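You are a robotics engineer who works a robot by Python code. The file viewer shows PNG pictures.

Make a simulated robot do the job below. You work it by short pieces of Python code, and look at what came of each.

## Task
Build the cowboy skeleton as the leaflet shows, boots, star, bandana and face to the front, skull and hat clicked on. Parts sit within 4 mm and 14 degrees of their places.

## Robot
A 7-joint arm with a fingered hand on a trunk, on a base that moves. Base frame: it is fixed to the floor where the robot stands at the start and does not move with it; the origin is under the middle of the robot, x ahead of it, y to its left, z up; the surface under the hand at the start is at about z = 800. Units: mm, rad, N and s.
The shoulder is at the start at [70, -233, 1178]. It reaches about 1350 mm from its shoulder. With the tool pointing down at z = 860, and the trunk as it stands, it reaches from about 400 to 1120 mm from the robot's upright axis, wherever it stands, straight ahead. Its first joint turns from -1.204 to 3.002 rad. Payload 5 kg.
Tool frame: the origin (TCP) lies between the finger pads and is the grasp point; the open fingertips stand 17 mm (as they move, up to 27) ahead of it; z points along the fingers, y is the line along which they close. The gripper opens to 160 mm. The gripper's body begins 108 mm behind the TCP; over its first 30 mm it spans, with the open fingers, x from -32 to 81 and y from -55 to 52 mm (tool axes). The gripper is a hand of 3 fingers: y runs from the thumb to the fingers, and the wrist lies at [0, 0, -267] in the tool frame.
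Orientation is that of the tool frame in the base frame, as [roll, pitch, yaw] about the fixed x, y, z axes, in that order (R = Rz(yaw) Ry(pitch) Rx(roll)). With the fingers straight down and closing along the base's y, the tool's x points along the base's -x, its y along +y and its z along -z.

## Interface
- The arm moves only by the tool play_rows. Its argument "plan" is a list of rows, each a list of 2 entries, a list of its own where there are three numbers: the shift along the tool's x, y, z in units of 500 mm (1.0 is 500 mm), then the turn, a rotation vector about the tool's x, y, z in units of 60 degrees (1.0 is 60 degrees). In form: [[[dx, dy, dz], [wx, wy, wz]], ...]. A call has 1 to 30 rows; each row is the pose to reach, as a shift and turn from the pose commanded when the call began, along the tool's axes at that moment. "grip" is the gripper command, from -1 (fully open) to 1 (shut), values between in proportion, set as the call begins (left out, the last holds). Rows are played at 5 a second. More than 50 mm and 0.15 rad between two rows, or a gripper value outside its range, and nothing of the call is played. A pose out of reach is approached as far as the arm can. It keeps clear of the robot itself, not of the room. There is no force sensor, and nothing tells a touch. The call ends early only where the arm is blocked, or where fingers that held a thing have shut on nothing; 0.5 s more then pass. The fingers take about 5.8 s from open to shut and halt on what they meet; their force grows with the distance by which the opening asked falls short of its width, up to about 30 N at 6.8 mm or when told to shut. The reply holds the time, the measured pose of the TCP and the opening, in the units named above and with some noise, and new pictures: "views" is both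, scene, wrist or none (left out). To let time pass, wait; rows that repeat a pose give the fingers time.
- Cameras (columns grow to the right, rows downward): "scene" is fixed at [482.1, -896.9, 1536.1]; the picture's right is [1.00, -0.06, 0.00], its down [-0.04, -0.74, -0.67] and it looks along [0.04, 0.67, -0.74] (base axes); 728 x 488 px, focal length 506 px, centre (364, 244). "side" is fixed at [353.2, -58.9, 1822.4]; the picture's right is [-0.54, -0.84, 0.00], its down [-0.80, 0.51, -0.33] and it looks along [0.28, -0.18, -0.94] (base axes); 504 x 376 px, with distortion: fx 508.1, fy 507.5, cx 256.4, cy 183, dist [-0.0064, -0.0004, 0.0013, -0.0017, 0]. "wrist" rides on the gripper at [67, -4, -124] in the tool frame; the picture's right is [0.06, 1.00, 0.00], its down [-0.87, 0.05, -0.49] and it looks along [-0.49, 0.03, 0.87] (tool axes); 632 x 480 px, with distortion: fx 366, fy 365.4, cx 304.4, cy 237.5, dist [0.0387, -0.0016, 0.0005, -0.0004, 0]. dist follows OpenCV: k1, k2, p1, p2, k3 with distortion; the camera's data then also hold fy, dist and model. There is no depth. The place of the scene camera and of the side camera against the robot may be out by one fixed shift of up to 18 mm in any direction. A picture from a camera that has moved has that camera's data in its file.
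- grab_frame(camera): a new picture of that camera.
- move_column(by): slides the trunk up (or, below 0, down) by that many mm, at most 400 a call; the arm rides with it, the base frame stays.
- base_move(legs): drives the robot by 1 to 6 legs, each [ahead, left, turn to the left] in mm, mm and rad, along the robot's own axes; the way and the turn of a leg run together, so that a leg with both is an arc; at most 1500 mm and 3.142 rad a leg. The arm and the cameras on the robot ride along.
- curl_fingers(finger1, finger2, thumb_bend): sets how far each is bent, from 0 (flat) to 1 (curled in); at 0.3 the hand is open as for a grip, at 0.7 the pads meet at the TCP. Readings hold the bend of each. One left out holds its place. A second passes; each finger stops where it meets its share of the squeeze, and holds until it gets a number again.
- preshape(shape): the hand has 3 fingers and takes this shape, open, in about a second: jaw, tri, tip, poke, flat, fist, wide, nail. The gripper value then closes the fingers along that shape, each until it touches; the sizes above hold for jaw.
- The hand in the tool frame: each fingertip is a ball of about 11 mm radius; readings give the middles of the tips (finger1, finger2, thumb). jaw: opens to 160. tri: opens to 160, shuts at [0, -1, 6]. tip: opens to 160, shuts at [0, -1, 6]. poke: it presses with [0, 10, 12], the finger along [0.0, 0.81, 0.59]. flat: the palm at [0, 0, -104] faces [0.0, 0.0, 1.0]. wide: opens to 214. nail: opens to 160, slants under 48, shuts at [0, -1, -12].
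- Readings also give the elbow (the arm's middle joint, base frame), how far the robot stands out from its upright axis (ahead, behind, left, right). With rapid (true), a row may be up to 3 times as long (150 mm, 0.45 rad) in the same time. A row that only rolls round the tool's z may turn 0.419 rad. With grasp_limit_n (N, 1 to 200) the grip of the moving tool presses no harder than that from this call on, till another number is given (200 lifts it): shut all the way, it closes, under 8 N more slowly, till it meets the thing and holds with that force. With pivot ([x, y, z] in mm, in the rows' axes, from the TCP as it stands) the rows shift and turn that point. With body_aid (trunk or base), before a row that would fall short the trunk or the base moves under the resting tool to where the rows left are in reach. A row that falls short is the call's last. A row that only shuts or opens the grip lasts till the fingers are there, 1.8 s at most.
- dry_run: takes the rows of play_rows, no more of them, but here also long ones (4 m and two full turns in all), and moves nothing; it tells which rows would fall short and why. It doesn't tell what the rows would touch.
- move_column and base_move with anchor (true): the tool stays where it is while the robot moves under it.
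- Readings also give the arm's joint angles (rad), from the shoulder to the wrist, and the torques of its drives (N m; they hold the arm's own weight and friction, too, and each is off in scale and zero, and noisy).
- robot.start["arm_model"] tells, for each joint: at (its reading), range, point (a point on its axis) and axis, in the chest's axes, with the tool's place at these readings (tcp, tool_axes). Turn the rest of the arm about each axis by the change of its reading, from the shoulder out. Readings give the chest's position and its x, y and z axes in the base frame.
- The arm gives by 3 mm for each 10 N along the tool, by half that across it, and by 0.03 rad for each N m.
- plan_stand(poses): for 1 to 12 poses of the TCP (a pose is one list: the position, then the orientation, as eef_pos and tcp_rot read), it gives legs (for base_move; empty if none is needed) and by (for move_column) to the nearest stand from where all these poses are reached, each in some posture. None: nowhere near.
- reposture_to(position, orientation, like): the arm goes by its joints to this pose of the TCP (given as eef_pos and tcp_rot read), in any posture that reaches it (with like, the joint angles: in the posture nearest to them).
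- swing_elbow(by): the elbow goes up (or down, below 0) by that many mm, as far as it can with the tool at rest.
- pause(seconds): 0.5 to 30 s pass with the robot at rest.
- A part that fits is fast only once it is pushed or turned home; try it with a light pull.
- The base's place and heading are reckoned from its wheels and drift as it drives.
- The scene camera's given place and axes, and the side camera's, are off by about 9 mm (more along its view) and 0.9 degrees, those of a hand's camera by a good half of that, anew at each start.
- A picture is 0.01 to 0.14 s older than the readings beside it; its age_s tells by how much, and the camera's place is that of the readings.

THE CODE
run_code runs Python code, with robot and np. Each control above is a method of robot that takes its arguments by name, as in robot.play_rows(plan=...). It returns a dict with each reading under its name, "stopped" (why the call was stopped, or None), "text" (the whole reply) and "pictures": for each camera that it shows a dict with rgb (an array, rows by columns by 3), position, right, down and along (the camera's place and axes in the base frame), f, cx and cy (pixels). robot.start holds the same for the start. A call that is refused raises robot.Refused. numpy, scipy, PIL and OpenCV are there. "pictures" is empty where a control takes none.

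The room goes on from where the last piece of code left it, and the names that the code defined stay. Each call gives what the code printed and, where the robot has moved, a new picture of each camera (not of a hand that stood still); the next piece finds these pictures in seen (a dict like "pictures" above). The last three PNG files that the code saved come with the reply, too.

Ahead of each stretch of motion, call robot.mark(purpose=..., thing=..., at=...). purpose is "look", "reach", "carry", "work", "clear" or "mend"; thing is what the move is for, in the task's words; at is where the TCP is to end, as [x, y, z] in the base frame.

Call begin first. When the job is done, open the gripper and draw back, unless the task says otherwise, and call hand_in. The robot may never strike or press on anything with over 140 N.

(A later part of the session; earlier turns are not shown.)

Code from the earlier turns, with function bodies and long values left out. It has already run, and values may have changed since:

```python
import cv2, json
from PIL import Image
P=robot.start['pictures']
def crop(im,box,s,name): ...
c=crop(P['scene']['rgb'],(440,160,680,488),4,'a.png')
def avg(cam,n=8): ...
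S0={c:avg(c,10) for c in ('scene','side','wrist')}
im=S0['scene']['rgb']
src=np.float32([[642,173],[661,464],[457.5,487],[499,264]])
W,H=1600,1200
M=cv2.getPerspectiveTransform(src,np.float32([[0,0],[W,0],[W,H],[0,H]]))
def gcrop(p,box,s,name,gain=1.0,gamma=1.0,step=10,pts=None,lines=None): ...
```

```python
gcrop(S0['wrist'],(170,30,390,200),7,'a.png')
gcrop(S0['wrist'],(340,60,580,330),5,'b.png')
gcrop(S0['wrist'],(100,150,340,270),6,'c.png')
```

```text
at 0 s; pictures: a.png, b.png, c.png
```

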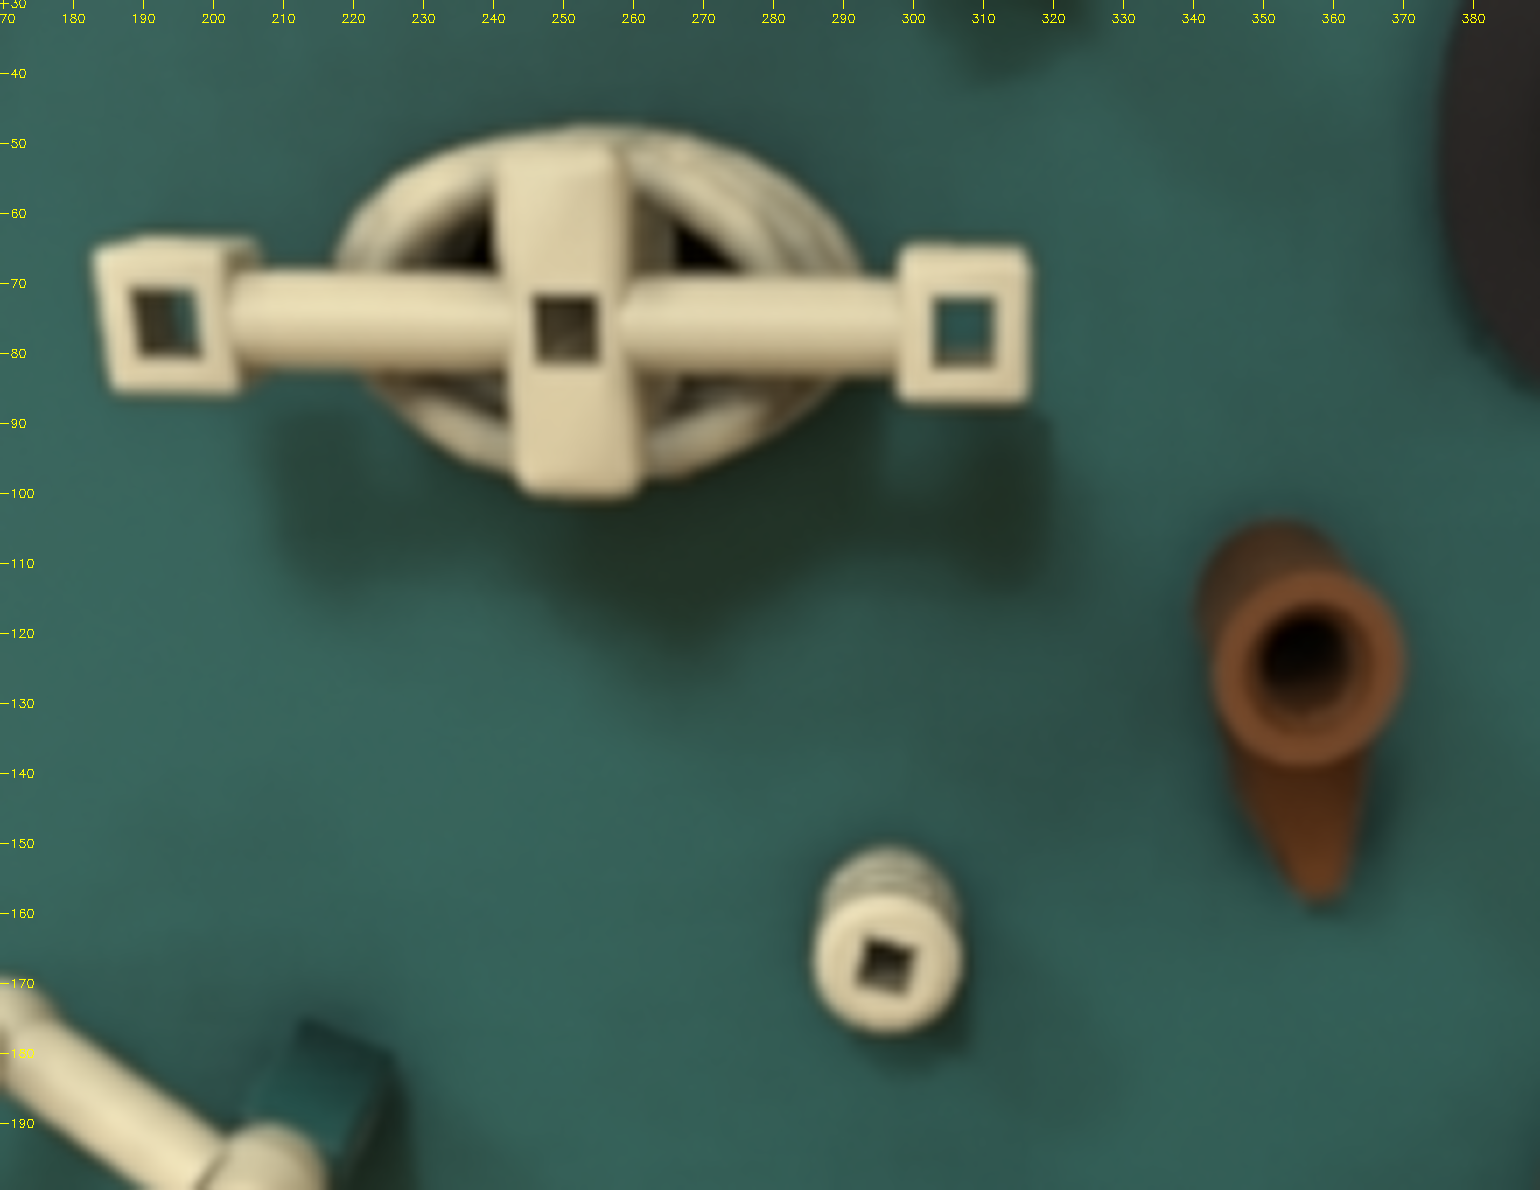

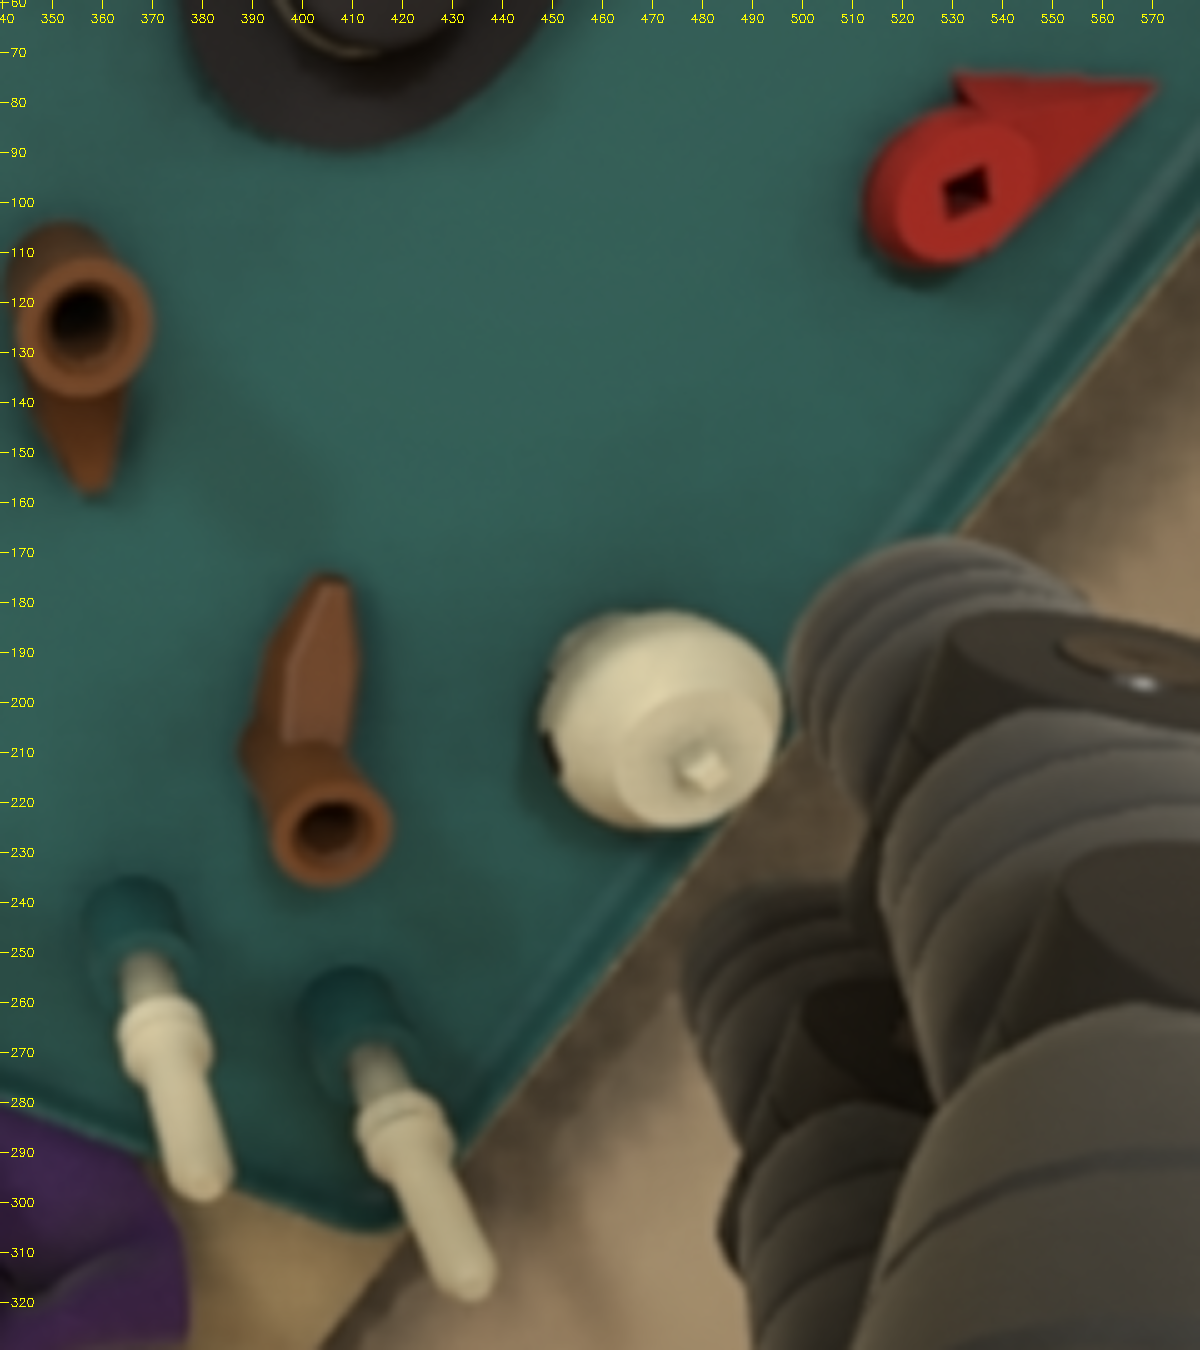

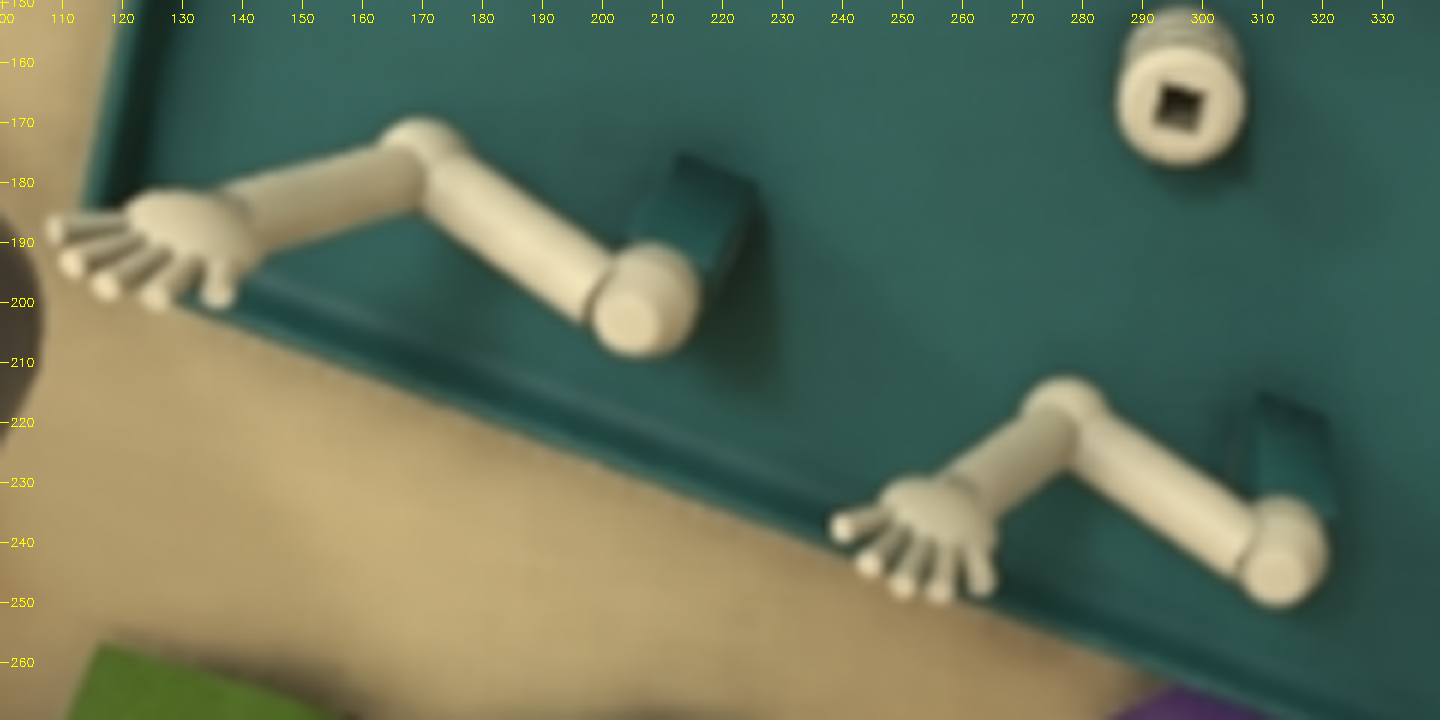

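```python
from scipy.spatial.transform import Rotation as Ro
from scipy.optimize import least_squares
np.set_printoptions(precision=2,suppress=True,linewidth=160)
def C(x0,y0,s): return lambda X,Y:(x0+(X+.5)/s-.5,y0+(Y+.5)/s-.5)
V={'sc':S0['scene'],'sd':S0['side'],'w0':S0['wrist']}
V['sc']['cam']='scene';V['sd']['cam']='side';V['w0']['cam']='wrist'
ERR={'scene':np.zeros(6),'side':np.zeros(6),'wrist':np.zeros(6)}
def campose(p,err=None):
    e=(err or ERR)[p['cam']]
    R=np.array([p['right'],p['down'],p['along']]).T
    u,_,vt=np.linalg.svd(R);R=u@vt
    pos=np.array(p['position'])+R@e[:3]
    R=R@Ro.from_rotvec(e[3:]).as_matrix()
    return pos,R
def projc(p,Xc):
    x=Xc[...,0]/Xc[...,2];y=Xc[...,1]/Xc[...,2]
    if 'dist' in p:
        k1,k2,p1,p2,k3=p['dist'];r2=x*x+y*y;d=1+k1*r2+k2*r2**2+k3*r2**3
        x,y=x*d+2*p1*x*y+p2*(r2+2*x*x),y*d+p1*(r2+2*y*y)+2*p2*x*y
    return np.stack([p['f']*x+p['cx']-.5,p.get('fy',p['f'])*y+p['cy']-.5],-1)
def proj(p,X,err=None):
    pos,R=campose(p,err); return projc(p,(np.asarray(X,float)-pos)@R)
def ray(p,uv):
    pos,R=campose(p)
    K=np.array([[p['f'],0,p['cx']-.5],[0,p.get('fy',p['f']),p['cy']-.5],[0,0,1]])
    q=cv2.undistortPoints(np.array([[uv]],float),K,np.array(p.get('dist',np.zeros(5)),float))[0,0]
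    d=R@np.array([q[0],q[1],1]);return pos,d/np.linalg.norm(d)
def onz(p,uv,z):
    o,d=ray(p,uv);return o+d*(z-o[2])/d[2]
def tri(obs):
    A=np.zeros((3,3));b=np.zeros(3)
    for v,uv in obs.items():
        o,d=ray(V[v],uv);M=np.eye(3)-np.outer(d,d);A+=M;b+=M@o
    return np.linalg.solve(A,b)
wa=C(170,30,7);wb=C(340,60,5);wc=C(100,150,6);sa=C(330,90,10);sb=C(50,110,6);cc=C(340,90,7);cs=C(320,240,6)
OBS={
'ribC':{'w0':wa(566,329),'sd':sb(910,538),'sc':cc(646,634)},
'ribM':{'w0':wa(165,323),'sd':sb(1027,461),'sc':cc(679,741)},
'ribP':{'w0':wa(964,331),'sd':sb(792,618),'sc':cc(615,531)},
'spine':{'w0':wa(886,966),'sd':sb(694,426),'sc':cc(894,610)},
'boot1':{'w0':wa(1309,668),'sd':sb(617,606),'sc':cc(715,463)},
'boot2':{'w0':wb(331,834),'sc':cc(988,325)},
'band':{'w0':wb(966,193),'sd':sb(232,956),'sc':cc(550,237)},
'bandtip':{'w0':wb(1160,82),'sd':sb(175,1068),'sc':cc(483,210)},
'skullpeg':{'w0':wb(708,773),'sd':sb(145,613)},
'pelv':{'sd':sb(976,793),'sc':cc(361,663)},
'toe1':{'w0':wa(1320,900),'sd':sb(553,557),'sc':cc(824,535)},
'toe2':{'w0':wb(331,578),'sd':sb(393,598),'sc':cc(841,428)},
'armA':{'w0':wc(627,322),'sd':sb(855,204),'sc':cc(1079,728)},
'leg2':{'w0':wb(468,1280),'sd':sb(84,283),'sc':cc(1215,115)},
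'rodtop':{'sd':sa(936,128),'sc':cs(470,140)},
'pl_pp':{'sd':sa(108,563),'sc':cs(681,510)},
'pl_mp':{'sd':sa(320,1062),'sc':cs(255,450)},
'pl_mm':{'sd':sa(1056,803),'sc':cs(141,1013)},
'pegM':{'sd':sa(700,620),'sc':cs(415,812)},
}
PT={}
def bundle(extra=None,verbose=True,sig={'scene':.35,'side':.35,'wrist':.5}):
    names=[n for n in OBS if len(OBS[n])>1]
    x0=np.concatenate([ERR['scene'],ERR['side'],ERR['wrist']]+[tri(OBS[n]) for n in names])
    byv={}
    for i,n in enumerate(names):
        for v,uv in OBS[n].items(): byv.setdefault(v,[]).append((i,uv))
    def f(x):
        e={'scene':x[:6],'side':x[6:12],'wrist':x[12:18]};X=x[18:].reshape(-1,3)
        r=[x[:3]/12,x[3:6]/.012,x[6:9]/12,x[9:12]/.012,x[12:15]/3.5,x[15:18]/.006]
        if extra: r.append(extra(dict(zip(names,X)),e))
        for v,l in byv.items():
            d=((proj(V[v],X[[i for i,_ in l]],e)-np.array([u for _,u in l]))/sig[V[v]['cam']]).ravel()
            r.append(np.sign(d)*np.sqrt(2*4*(np.sqrt(1+d*d/4)-1)))
        return np.concatenate(r)
    s=least_squares(f,x0,x_scale='jac');x=s.x
    ERR.update({'scene':x[:6],'side':x[6:12],'wrist':x[12:18]})
    cov=np.linalg.inv(s.jac.T@s.jac);sd=np.sqrt(np.diag(cov))
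    for j,k in enumerate(('scene','side','wrist')): print(k,ERR[k][:3],np.degrees(ERR[k][3:]),'sd',sd[6*j:6*j+3],np.degrees(sd[6*j+3:6*j+6]))
    for i,n in enumerate(names):
        PT[n]=x[18+3*i:21+3*i]
        if verbose: print(n,PT[n],'sd',sd[18+3*i:21+3*i],{v:round(float(np.linalg.norm(proj(V[v],PT[n])-uv)),1) for v,uv in OBS[n].items()})
bundle()
```

```text
scene [-0.29  9.79  1.1 ] [-0.39 -0.27  0.45] sd [5.47 7.68 8.99] [0.34 0.29 0.32]
side [7.22 0.01 5.25] [-0.31  0.09 -0.2 ] sd [6.51 6.05 7.93] [0.35 0.36 0.28]
wrist [ 1.13  0.8  -0.75] [-0.15 -0.11 -0.02] sd [3.35 3.31 3.38] [0.3  0.29 0.27]
ribC [ 658.7  -135.55  853.84] sd [3.83 3.77 5.65] {'w0': 0.0, 'sd': 0.1, 'sc': 0.1}
ribM [ 661.14 -181.54  854.07] sd [3.84 3.8  5.62] {'w0': 0.2, 'sd': 0.3, 'sc': 0.2}
ribP [655.95 -89.52 854.14] sd [3.83 3.81 5.69] {'w0': 0.2, 'sd': 0.2, 'sc': 0.1}
spine [743.03 -95.   823.33] sd [4.22 3.93 5.99] {'w0': 0.2, 'sd': 0.2, 'sc': 0.0}
boot1 [694.45 -42.59 840.51] sd [4.   3.99 5.86] {'w0': 0.3, 'sd': 0.1, 'sc': 0.3}
boot2 [794.    22.21 839.94] sd [4.59 4.43 6.05] {'w0': 0.1, 'sc': 0.1}
band [667.63 122.75 810.11] sd [4.17 5.07 6.4 ] {'w0': 0.1, 'sd': 0.1, 'sc': 0.1}
bandtip [648.35 157.33 798.65] sd [4.2  5.38 6.57] {'w0': 0.2, 'sd': 0.3, 'sc': 0.3}
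skullpeg [771.04  89.45 850.44] sd [4.56 4.84 6.27] {'w0': 0.3, 'sd': 0.3}
pelv [ 579.47 -111.53  826.43] sd [3.86 3.9  5.97] {'sd': 0.1, 'sc': 0.2}
toe1 [736.5  -30.53 800.1 ] sd [4.29 4.17 6.29] {'w0': 0.3, 'sd': 0.3, 'sc': 0.1}
toe2 [752.12  23.03 800.78] sd [4.41 4.44 6.38] {'w0': 0.3, 'sd': 0.3, 'sc': 0.2}
armA [ 774.16 -181.48  852.19] sd [4.31 3.87 5.67] {'w0': 0.5, 'sd': 0.6, 'sc': 0.1}
leg2 [863.4   49.9  896.37] sd [4.99 4.53 5.55] {'w0': 0.3, 'sd': 0.2, 'sc': 0.2}
rodtop [ 541.02 -519.04 1062.42] sd [3.94 5.46 4.87] {'sd': 0.0, 'sc': 0.0}
pl_pp [ 616.58 -451.    814.9 ] sd [4.17 5.13 6.37] {'sd': 0.3, 'sc': 0.3}
pl_mp [ 500.78 -423.2   814.25] sd [4.23 4.96 6.41] {'sd': 0.0, 'sc': 0.0}
pl_mm [ 463.71 -587.34  817.91] sd [4.65 6.26 6.82] {'sd': 0.0, 'sc': 0.0}
pegM [ 534.56 -543.93  828.83] sd [4.35 5.84 6.52] {'sd': 0.1, 'sc': 0.1}
at 0 s; pictures: none, as the robot has not moved
```

```python
print('collar',tri({'sd':sa(705,490),'sc':cs(443,520)}))
print('wall floor sd',onz(V['sd'],(143,335),0),onz(V['sd'],(149,374),0))
print('wall floor sc',onz(V['sc'],(185,249),0),onz(V['sc'],(300,273),0))
print('table corners',onz(V['w0'],(345,407),797),onz(V['sd'],(66,320),797),onz(V['sc'],(238,421),797))
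print('leaflet',tri({'sc':(499,264),'sd':(250,126)}))
def Rt(psi,th=0,ro=0):
    R0=np.diag([-1.,1,-1])
    return Ro.from_euler('z',psi-180,degrees=True).as_matrix()@R0@Ro.from_euler('y',-th,degrees=True).as_matrix()@Ro.from_euler('x',ro,degrees=True).as_matrix()
print(Rt(180,15))
CMD={'p':np.array(robot.start['eef_pos']),'R':Ro.from_euler('xyz',robot.start['tcp_rot']).as_matrix(),'a':np.array([180.,0,0])}
def torows(poses):
    return [[list(CMD['R'].T@(np.array(p)-CMD['p'])/500),list(Ro.from_matrix(CMD['R'].T@R).as_rotvec()/(np.pi/3))] for p,R in poses]
def dry(ws):
    r=robot.dry_run(plan=torows([(w[:3],Rt(*w[3:])) for w in ws]));print(r['text']);return r
r=dry([(794,22,900,109,15),(794,22,835,109,15),(794,22,930,109,15),(560,-430,930,97,15),(546,-495,850,97,15)])
print(r.keys())
r=dry([(694,-42,835,126,15),(694,-42,930,126,15),(440,-500,930,220,15),(534,-544,900,277,15),(534,-544,850,277,15)])
r=dry([(540,-519,1130,167,0),(540,-519,1170,167,0),(540,-519,1130,257,0),(540,-519,1130,167,0),(540,-519,1130,77,0)])
r=dry([(863,50,890,250,15),(863,50,950,250,15)])
gcrop(S0['scene'],(400,0,520,140),8,'a.png',gamma=0.6)
gcrop(S0['wrist'],(0,100,632,480),2,'b.png',gamma=0.6,step=20)
```

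```text
collar [ 539.9  -517.14  920.38]
wall floor sd [617.66 216.56   0.  ] [496.26 258.77   0.  ]
wall floor sc [-173.59  485.57    0.  ] [294.   330.97  -0.  ]
table corners [1146.56    3.75  797.  ] [605.1  205.54 797.  ] [ 307.1  -587.77  797.  ]
leaflet [ 764.14 -315.9   798.33]
[[-0.97  0.    0.26]
 [ 0.    1.    0.  ]
 [-0.26  0.   -0.97]]
every row is in reach
fingertips at the last pose, as now bent (base frame): [[633.0, -469.0, 840.0], [637.0, -498.0, 848.0], [454.0, -506.0, 845.0]]
dict_keys(['stopped', 'text', 'every row is in reach', 'fingertips at the last pose, as now bent (base frame)', 'pictures'])
would fall short: row 3, 4, 5 (row 3: joint 3, 4 at its end (1 is at the shoulder); short by 167.0 mm and 0.524 rad; another posture of the arm reaches the last pose; with body_aid the robot looks for a place from which the rows are in reach)
fingertips at the last pose, as now bent (base frame): [[446.0, -566.0, 840.0], [442.0, -537.0, 847.0], [624.0, -530.0, 846.0]]
would fall short: row 1, 2, 3, 4, 5 (row 1: joint 3, 5 at its end (1 is at the shoulder); short by 64.0 mm and 0.017 rad; another posture of the arm reaches the last pose; with body_aid the robot looks for a place from which the rows are in reach)
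fingertips at the last pose, as now bent (base frame): [[630.0, -523.0, 1123.0], [623.0, -552.0, 1123.0], [449.0, -497.0, 1125.0]]
every row is in reach
fingertips at the last pose, as now bent (base frame): [[773.0, 71.0, 941.0], [782.0, 98.0, 949.0], [948.0, 22.0, 947.0]]
at 0 s; pictures: scene, wrist, side, a.png, b.png
```

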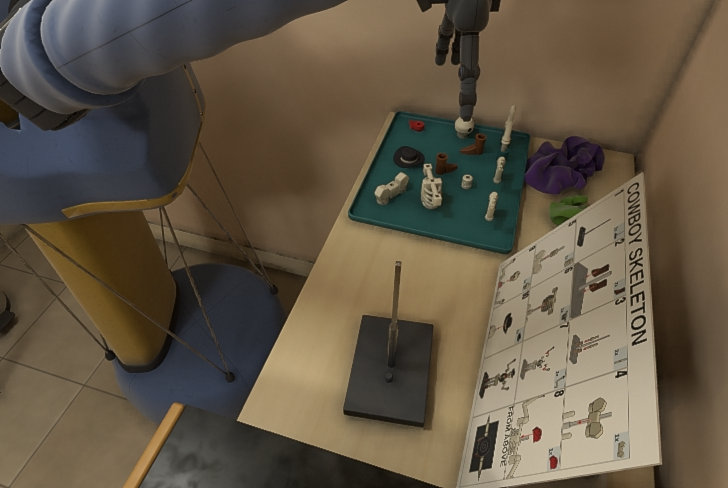

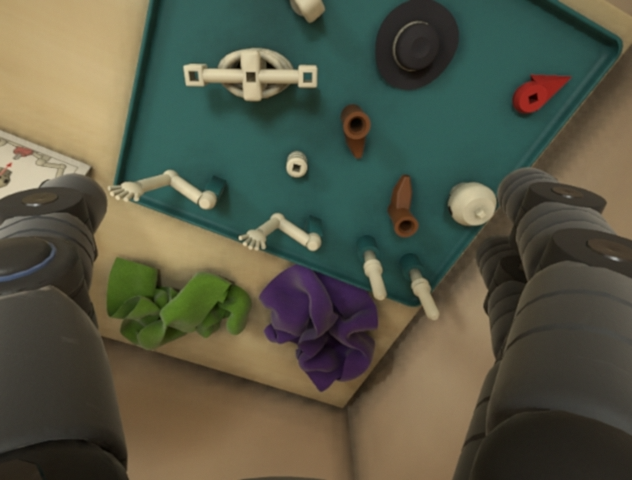

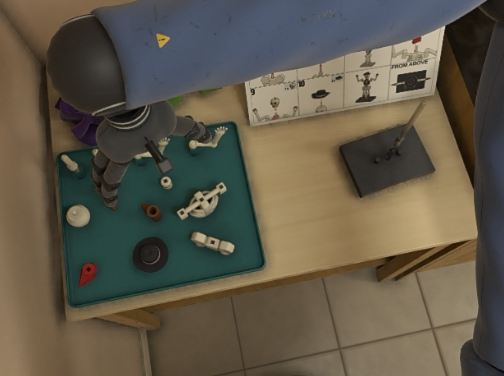

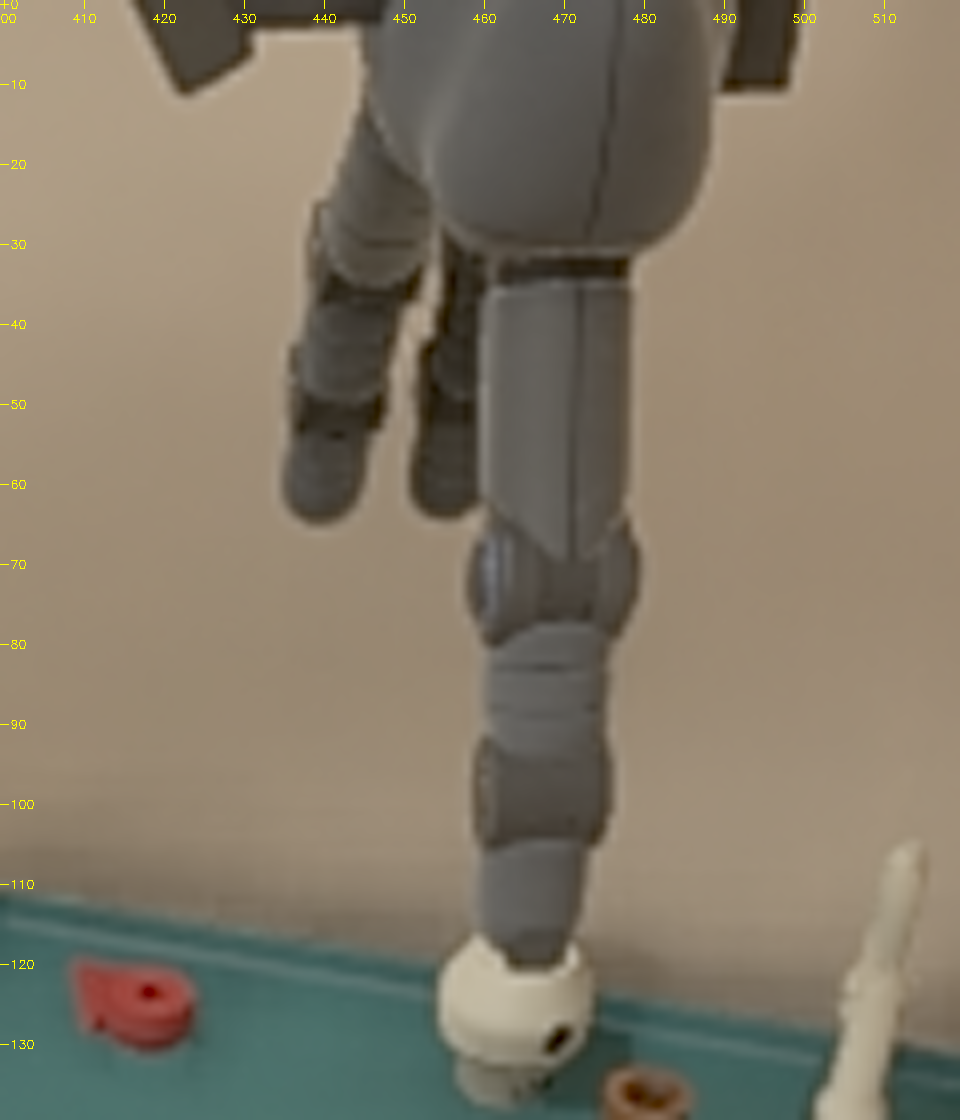

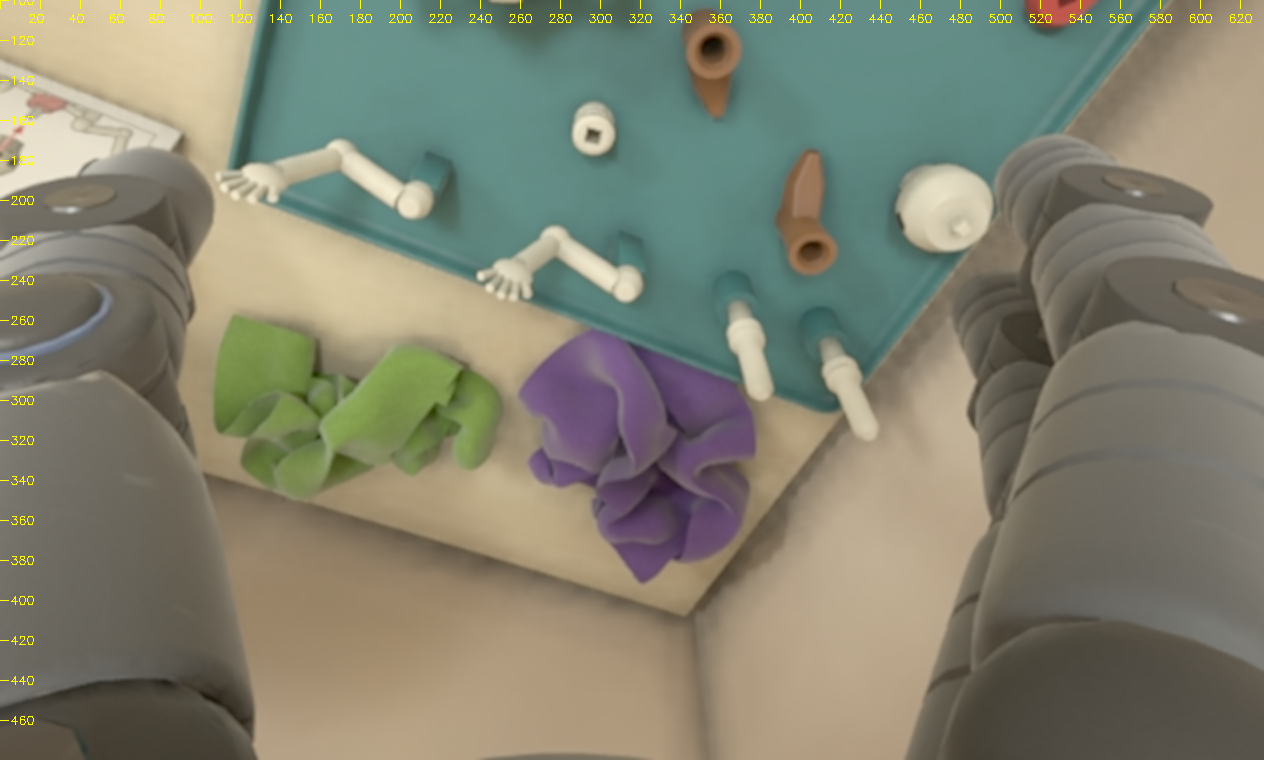

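```python
AM=robot.start['arm_model'];q0=np.array(AM['at']);QR=np.array(AM['range'])
AP=np.array(AM['point']);AA=np.array(AM['axis']);AA/=np.linalg.norm(AA,axis=1)[:,None]
CH={'p':np.array(robot.start['chest position']),'R':np.array(robot.start['chest axes']).T}
def rod(a,t):
    K=np.array([[0,-a[2],a[1]],[a[2],0,-a[0]],[-a[1],a[0],0]]);return np.eye(3)+np.sin(t)*K+(1-np.cos(t))*K@K
def fk(q,dz=0,ch=None):
    ch=ch or CH
    R=ch['R'].copy();t=ch['p']+[0,0,dz];pts=[];ax=[]
    for i in range(7):
        pts.append(R@AP[i]+t);ax.append(R@AA[i])
        Ri=rod(AA[i],q[i]-q0[i]);t=t+R@(AP[i]-Ri@AP[i]);R=R@Ri
    return R@np.array(AM['tcp'])+t,R@np.array(AM['tool_axes']).T,np.array(pts),np.array(ax)
print(fk(q0)[:3])
def ik(p,R,dz,qi):
    mid=QR.mean(1);half=(QR[:,1]-QR[:,0])/2
    def f(q):
        P_,R_,_,_=fk(q,dz)
        return np.r_[(P_-p),300*Ro.from_matrix(R_.T@R).as_rotvec(),3*((q-mid)/half)**3]
    s=least_squares(f,np.clip(qi,QR[:,0]+1e-3,QR[:,1]-1e-3),bounds=(QR[:,0],QR[:,1]),max_nfev=150)
    return s.x,np.linalg.norm(s.fun[:6])
keys=[(794,22,835,289,15),(534,-544,850,277,15),(534,-544,960,277,15),(694,-42,835,306,15),(546,-495,850,97,15),(546,-495,960,97,15),(863,50,890,250,15),(540,-519,1100,167,25),(540,-519,1100,257,25),(540,-519,1130,167,0),(667,122,810,200,0)]
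for dz in (0,150,250,350):
    print(dz)
    for w in keys:
        qi=q0.copy();qi[6]-=np.radians(w[3]-180)+(0.7 if w[1]<-300 else 0)
        q,e=ik(np.array(w[:3]),Rt(*w[3:]),dz,qi);print('  ',w,q,round(e,1),fk(q,dz)[2][3].round())
```

```text
(array([ 683.28,  -88.72, 1056.44]), array([[-1.,  0.,  0.],
       [ 0.,  1., -0.],
       [-0., -0., -1.]]), array([[  69.81, -145.2 , 1177.66],
       [  69.81, -233.11, 1177.68],
       [ 194.34, -317.45, 1253.57],
       [ 505.04, -482.43, 1433.08],
       [ 641.33,  -79.75, 1407.56],
       [ 682.26,  -88.18, 1323.15],
       [ 682.51,  -88.3 , 1268.15]]))
0
   (794, 22, 835, 289, 15) [ 1.83  0.38 -1.98  1.62 -1.04  0.39 -0.61] 0.0 [ 589. -411. 1302.]
   (534, -544, 850, 277, 15) [ 2.1   1.49 -2.08  2.02 -1.47  0.28 -1.16] 0.1 [ 145. -791. 1200.]
   (534, -544, 960, 277, 15) [ 2.68  1.36 -2.57  2.01 -1.47  0.45 -1.11] 23.5 [ 159. -778. 1286.]
   (694, -42, 835, 306, 15) [ 1.88  0.52 -2.    1.87 -1.06  0.37 -0.83] 0.0 [ 555. -482. 1315.]
   (546, -495, 850, 97, 15) [ 2.3   1.1  -2.45  2.27 -1.43 -0.05  2.49] 0.1 [ 294. -724. 1339.]
   (546, -495, 960, 97, 15) [ 2.59  1.04 -2.54  2.28 -1.47  0.16  2.45] 0.1 [ 255. -707. 1419.]
   (863, 50, 890, 250, 15) [ 1.88  0.33 -1.95  1.54 -1.03  0.29  0.05] 0.0 [ 591. -384. 1329.]
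   (540, -519, 1100, 167, 25) [ 2.97  1.23 -2.56  2.33 -1.47  0.13  1.16] 43.4 [ 137. -755. 1378.]
   (540, -519, 1100, 257, 25) [ 2.93  1.36 -2.57  1.99 -1.47  0.66 -0.71] 35.8 [ 129. -777. 1308.]
   (540, -519, 1130, 167, 0) [ 2.88  1.05 -2.57  2.1  -1.47  0.54  1.02] 55.7 [ 178. -710. 1457.]
   (667, 122, 810, 200, 0) [ 1.92  0.11 -2.04  1.82 -1.07  0.24  1.34] 0.0 [ 603. -260. 1356.]
150
   (794, 22, 835, 289, 15) [ 1.6   0.38 -1.93  1.53 -1.03  0.21 -0.72] 0.0 [ 605. -406. 1328.]
   (534, -544, 850, 277, 15) [ 1.33  1.47 -1.59  1.95 -1.25  0.13 -1.23] 0.0 [ 160. -788. 1304.]
   (534, -544, 960, 277, 15) [ 1.65  1.5  -1.69  2.01 -1.43  0.23 -1.18] 0.1 [ 146. -791. 1329.]
   (694, -42, 835, 306, 15) [ 1.62  0.51 -1.97  1.78 -1.05  0.18 -0.94] 0.0 [ 577. -477. 1341.]
   (546, -495, 850, 97, 15) [ 1.85  1.13 -2.25  2.18 -1.35 -0.31  2.46] 0.1 [ 330. -730. 1377.]
   (546, -495, 960, 97, 15) [ 2.19  1.12 -2.4   2.25 -1.41 -0.12  2.49] 0.1 [ 306. -727. 1460.]
   (863, 50, 890, 250, 15) [ 1.64  0.34 -1.89  1.48 -1.02  0.11 -0.05] 0.0 [ 611. -385. 1354.]
   (540, -519, 1100, 167, 25) [ 2.79  1.47 -2.57  2.42 -1.47 -0.16  1.12] 16.4 [ 126. -790. 1389.]
   (540, -519, 1100, 257, 25) [ 0.08  2.01 -0.25  2.1  -0.86  0.6  -0.68] 0.0 [  88. -746. 1558.]
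   (540, -519, 1130, 167, 0) [ 2.69  1.21 -2.57  2.16 -1.47  0.32  1.01] 13.8 [ 192. -751. 1510.]
   (667, 122, 810, 200, 0) [ 1.67  0.1  -2.05  1.71 -1.09  0.03  1.25] 0.0 [ 631. -256. 1365.]
250
   (794, 22, 835, 289, 15) [ 1.43  0.36 -1.88  1.42 -1.02  0.12 -0.83] 0.0 [ 602. -395. 1342.]
   (534, -544, 850, 277, 15) [ 1.08  1.41 -1.53  1.86 -1.1   0.06 -1.29] 0.0 [ 183. -781. 1370.]
   (534, -544, 960, 277, 15) [ 1.35  1.48 -1.6   1.96 -1.26  0.14 -1.22] 0.0 [ 158. -789. 1407.]
   (694, -42, 835, 306, 15) [ 1.45  0.49 -1.93  1.67 -1.04  0.08 -1.04] 0.0 [ 576. -468. 1354.]
   (546, -495, 850, 97, 15) [ 1.53  1.13 -2.08  2.06 -1.28 -0.45  2.39] 0.1 [ 340. -726. 1398.]
   (546, -495, 960, 97, 15) [ 1.88  1.13 -2.27  2.18 -1.36 -0.29  2.47] 0.1 [ 328. -730. 1484.]
   (863, 50, 890, 250, 15) [ 1.47  0.33 -1.83  1.4  -1.01 -0.   -0.15] 0.0 [ 610. -379. 1366.]
   (540, -519, 1100, 167, 25) [-0.11  1.96 -0.18  2.42 -0.87 -0.34  1.04] 0.0 [ 129. -755. 1629.]
   (540, -519, 1100, 257, 25) [-0.06  1.91 -0.26  2.09 -0.81  0.45 -0.73] 0.0 [ 117. -766. 1604.]
   (540, -519, 1130, 167, 0) [ 2.41  1.33 -2.4   2.17 -1.47  0.15  1.  ] 0.1 [ 198. -772. 1528.]
   (667, 122, 810, 200, 0) [ 1.49  0.1  -2.03  1.6  -1.1  -0.1   1.15] 0.0 [ 629. -255. 1364.]
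350
   (794, 22, 835, 289, 15) [ 1.27  0.32 -1.82  1.27 -1.01  0.04 -0.97] 0.0 [ 587. -375. 1357.]
   (534, -544, 850, 277, 15) [ 0.88  1.32 -1.46  1.73 -0.98  0.01 -1.37] 0.0 [ 206. -768. 1420.]
   (534, -544, 960, 277, 15) [ 1.11  1.42 -1.53  1.87 -1.11  0.06 -1.28] 0.0 [ 180. -782. 1474.]
   (694, -42, 835, 306, 15) [ 1.28  0.47 -1.87  1.53 -1.02 -0.   -1.16] 0.0 [ 563. -453. 1369.]
   (546, -495, 850, 97, 15) [ 1.21  1.1  -1.88  1.92 -1.2  -0.56  2.28] 0.0 [ 336. -716. 1416.]
   (546, -495, 960, 97, 15) [ 1.56  1.13 -2.1   2.08 -1.29 -0.44  2.4 ] 0.1 [ 340. -727. 1506.]
   (863, 50, 890, 250, 15) [ 1.3   0.3  -1.75  1.27 -1.   -0.1  -0.3 ] 0.0 [ 596. -364. 1376.]
   (540, -519, 1100, 167, 25) [ 0.43  1.57 -0.7   2.35 -1.1  -0.54  0.89] 0.1 [ 106. -795. 1517.]
   (540, -519, 1100, 257, 25) [ 0.21  1.57 -0.43  2.02 -1.09  0.25 -0.89] 0.0 [ 106. -795. 1522.]
   (540, -519, 1130, 167, 0) [ 1.89  1.38 -2.03  2.14 -1.42 -0.02  0.97] 0.0 [ 208. -778. 1557.]
   (667, 122, 810, 200, 0) [ 1.29  0.1  -1.97  1.44 -1.11 -0.22  1.  ] 0.0 [ 607. -255. 1360.]
at 0 s; pictures: none, as the robot has not moved
```

```python
LOG=[]
def rep(r):
    global LAST
    LAST=r
    Rm=Ro.from_euler('xyz',r['tcp_rot']).as_matrix()
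    LOG.append((r['time'],np.array(r['eef_pos']),Rm,CMD['p'].copy(),CMD['R'].copy(),r['joint angles'],r['joint torques']))
    print('t',r['time'],'stop',r['stopped'],'pos',r['eef_pos'],'d',np.array(r['eef_pos'])-CMD['p'],'drot',np.degrees(Ro.from_matrix(Rm@CMD['R'].T).as_rotvec()),'w',r['grip_width'])
    print('  tips',r['fingertips'],'bend',r['bend'],'q',r['joint angles'],'tq',r['joint torques'],'chest',r['chest position'])
robot.mark(purpose='reach',thing='boot',at=[688.5,-92.9,1053.1])
r=robot.move_column(by=330,anchor=True);print(r['text']);rep(r)
```

```text
time: 5.3
eef_pos: [688.0, -92.9, 1052.6]
tcp_rot: [3.141, -0.001, 3.14]
grip_width: 159.8
shape: jaw
bend: [0.3, 0.3, 0.3]
fingertips: [[15.0, 90.1, 7.4], [-14.5, 89.9, 7.0], [0.2, -92.7, 5.1]]
joint angles: [1.73, 0.497, -1.993, 1.929, -1.199, 0.009, 1.403]
joint torques: [54.82, -0.3, 17.59, 1.38, -0.11, -0.01, 0.01]
elbow: [574.7, -470.5, 1568.6]
trunk travel left (down, up): [-898.0, 42.0]
robot x, y, heading: [-1.3, -0.1, 0.005]
stands out: [745.0, 280.0, 280.0, 566.0]
chest position: [6.4, -4.6, 1505.1]
chest axes: [[1.0, 0.0, -0.0048], [0.0, 1.0, 0.0032], [0.0048, -0.0032, 1.0]]
t 5.3 stop None pos [688.0, -92.9, 1052.6] d [-0.5  0.  -0.5] drot [ 0.13 -0.   -0.  ] w 159.8
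  tips [[15.0, 90.1, 7.4], [-14.5, 89.9, 7.0], [0.2, -92.7, 5.1]] bend [0.3, 0.3, 0.3] q [1.73, 0.497, -1.993, 1.929, -1.199, 0.009, 1.403] tq [54.82, -0.3, 17.59, 1.38, -0.11, -0.01, 0.01] chest [6.4, -4.6, 1505.1]
at 5 s; pictures: scene, wrist, side
```

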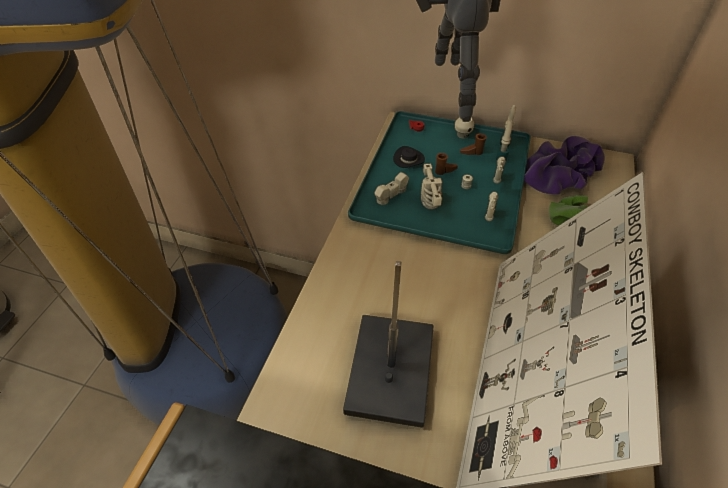

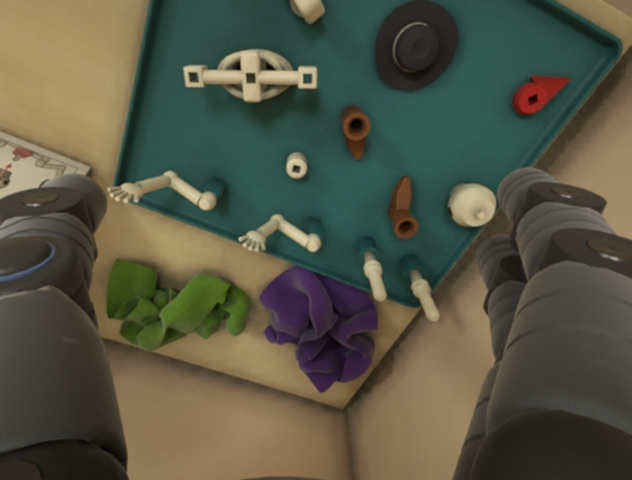

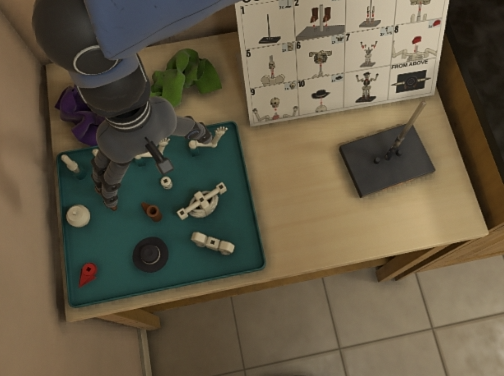

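```python
from scipy.ndimage import gaussian_filter1d
CMD['p']=np.array([688.2,-92.9,1052.8]);CMD['R']=Rt(180,0)
def full(w):
    w=list(w);return np.array(w+[0]*(6-len(w)),float)
def path(ws,v=36,wv=7.5,blend=0.8,ramp=2.0,nmin=1):
    W=np.array([np.r_[CMD['p'],CMD['a']]]+[full(w) for w in ws])
    vs=v if hasattr(v,'__len__') else [v]*len(ws)
    d=[max(np.linalg.norm(b[:3]-a[:3])/vv,np.linalg.norm(b[3:]-a[3:])/wv,1e-3) for a,b,vv in zip(W,W[1:],vs)]
    s=np.r_[0,np.cumsum(d)];L=s[-1];N=2001;g=np.linspace(0,L,N)
    D=np.stack([np.interp(g,s,W[:,k]) for k in range(6)],1)
    if len(ws)>1 and blend>0:
        E=np.concatenate([2*D[0]-D[:0:-1],D,2*D[-1]-D[-2::-1]])
        D=gaussian_filter1d(E,blend*0.6/(L/(N-1)),axis=0)[N-1:2*N-1]
    n=max(int(np.ceil(L+ramp)),nmin)
    t=(np.arange(n)+.5);sp=np.minimum(1,np.minimum(t,n-t)/max(ramp,1e-3));u=np.cumsum(sp)/sp.sum()*L
    out=np.stack([np.interp(u,g,D[:,k]) for k in range(6)],1);out[-1]=W[-1]
    return out
def go(ws,w=None,lim=None,test=False,**kw):
    pts=path(ws,**kw)
    if test:
        idx=np.unique(np.linspace(0,len(pts)-1,min(30,len(pts))).round().astype(int))
        print(len(pts),'rows:',robot.dry_run(plan=torows([(p[:3],Rt(*p[3:])) for p in pts[idx]]))['text'].split('\n')[0]);return pts
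    for ch in np.array_split(pts,int(np.ceil(len(pts)/30))):
        a={}
        if w is not None:a['grip']=float(1-w/80)
        if lim is not None:a['grasp_limit_n']=lim
        r=robot.play_rows(plan=torows([(p[:3],Rt(*p[3:])) for p in ch]),**a)
        CMD.update(p=ch[-1,:3].copy(),R=Rt(*ch[-1,3:]),a=ch[-1,3:].copy())
        ex=[k for k in r if k not in robot.start]
        if r['stopped'] or ex:
            print('!!',r['text'])
            if r['stopped']:break
    rep(r);return r
def here(dx=0,dy=0,dz=0,dpsi=0): return np.r_[CMD['p']+[dx,dy,dz],CMD['a']+[dpsi,0,0]]
def shot(name,cams=('wrist',),n=4):
    for c in cams:
        p=avg(c,n);p['cam']=c;p['tcp']=np.array(LAST['eef_pos']);p['Rm']=Ro.from_euler('xyz',LAST['tcp_rot']).as_matrix()
        p['cp']=CMD['p'].copy();p['cR']=CMD['R'].copy();p['tips']=np.array(LAST['fingertips'])
        V[{'wrist':'w','scene':'sc','side':'sd'}[c]+name]=p
ALL=('wrist','scene','side')
shot('1',ALL)
hov=np.r_[np.array([794,22,838])-100*Rt(289,14)[:,2],289,14]
go([hov],test=True,nmin=20)
robot.mark(purpose='reach',thing='boot',at=[794,22,838])
go([hov],w=46,nmin=20)
shot('2',ALL)
gcrop(V['sc2'],(410,0,560,180),6,'a.png',gamma=0.6)
gcrop(V['w2'],(0,0,632,480),2,'b.png',gamma=0.8,step=20)
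```

```text
20 rows: every row is in reach
!! time: 10.5
eef_pos: [800.8, 0.6, 936.9]
tcp_rot: [3.14, 0.242, -1.244]
grip_width: 46.2
shape: jaw
bend: [0.59, 0.59, 0.58]
fingertips: [[14.9, 32.6, 6.7], [-14.8, 33.6, 5.5], [-0.5, -34.7, 5.8]]
joint angles: [1.634, 0.314, -2.176, 1.497, -0.801, 0.248, -0.672]
joint torques: [61.97, 0.83, 16.72, -0.59, 0.6, 0.18, -0.03]
elbow: [613.9, -377.8, 1521.3]
joints allow a turn about the tool's z of: [4.014, -2.443]
trunk travel left (down, up): [-898.0, 42.0]
robot x, y, heading: [-1.3, -0.1, 0.005]
stands out: [889.0, 280.0, 280.0, 479.0]
chest position: [8.3, -3.8, 1507.8]
chest axes: [[1.0, 0.0, -0.0054], [0.0, 1.0, 0.0026], [0.0054, -0.0026, 1.0]]
t 10.5 stop None pos [800.8, 0.6, 936.9] d [-1.08  1.47  1.87] drot [-0.16  0.04 -0.25] w 46.2
  tips [[14.9, 32.6, 6.7], [-14.8, 33.6, 5.5], [-0.5, -34.7, 5.8]] bend [0.59, 0.59, 0.58] q [1.634, 0.314, -2.176, 1.497, -0.801, 0.248, -0.672] tq [61.97, 0.83, 16.72, -0.59, 0.6, 0.18, -0.03] chest [8.3, -3.8, 1507.8]
at 11 s; pictures: scene, wrist, side, a.png, b.png
```

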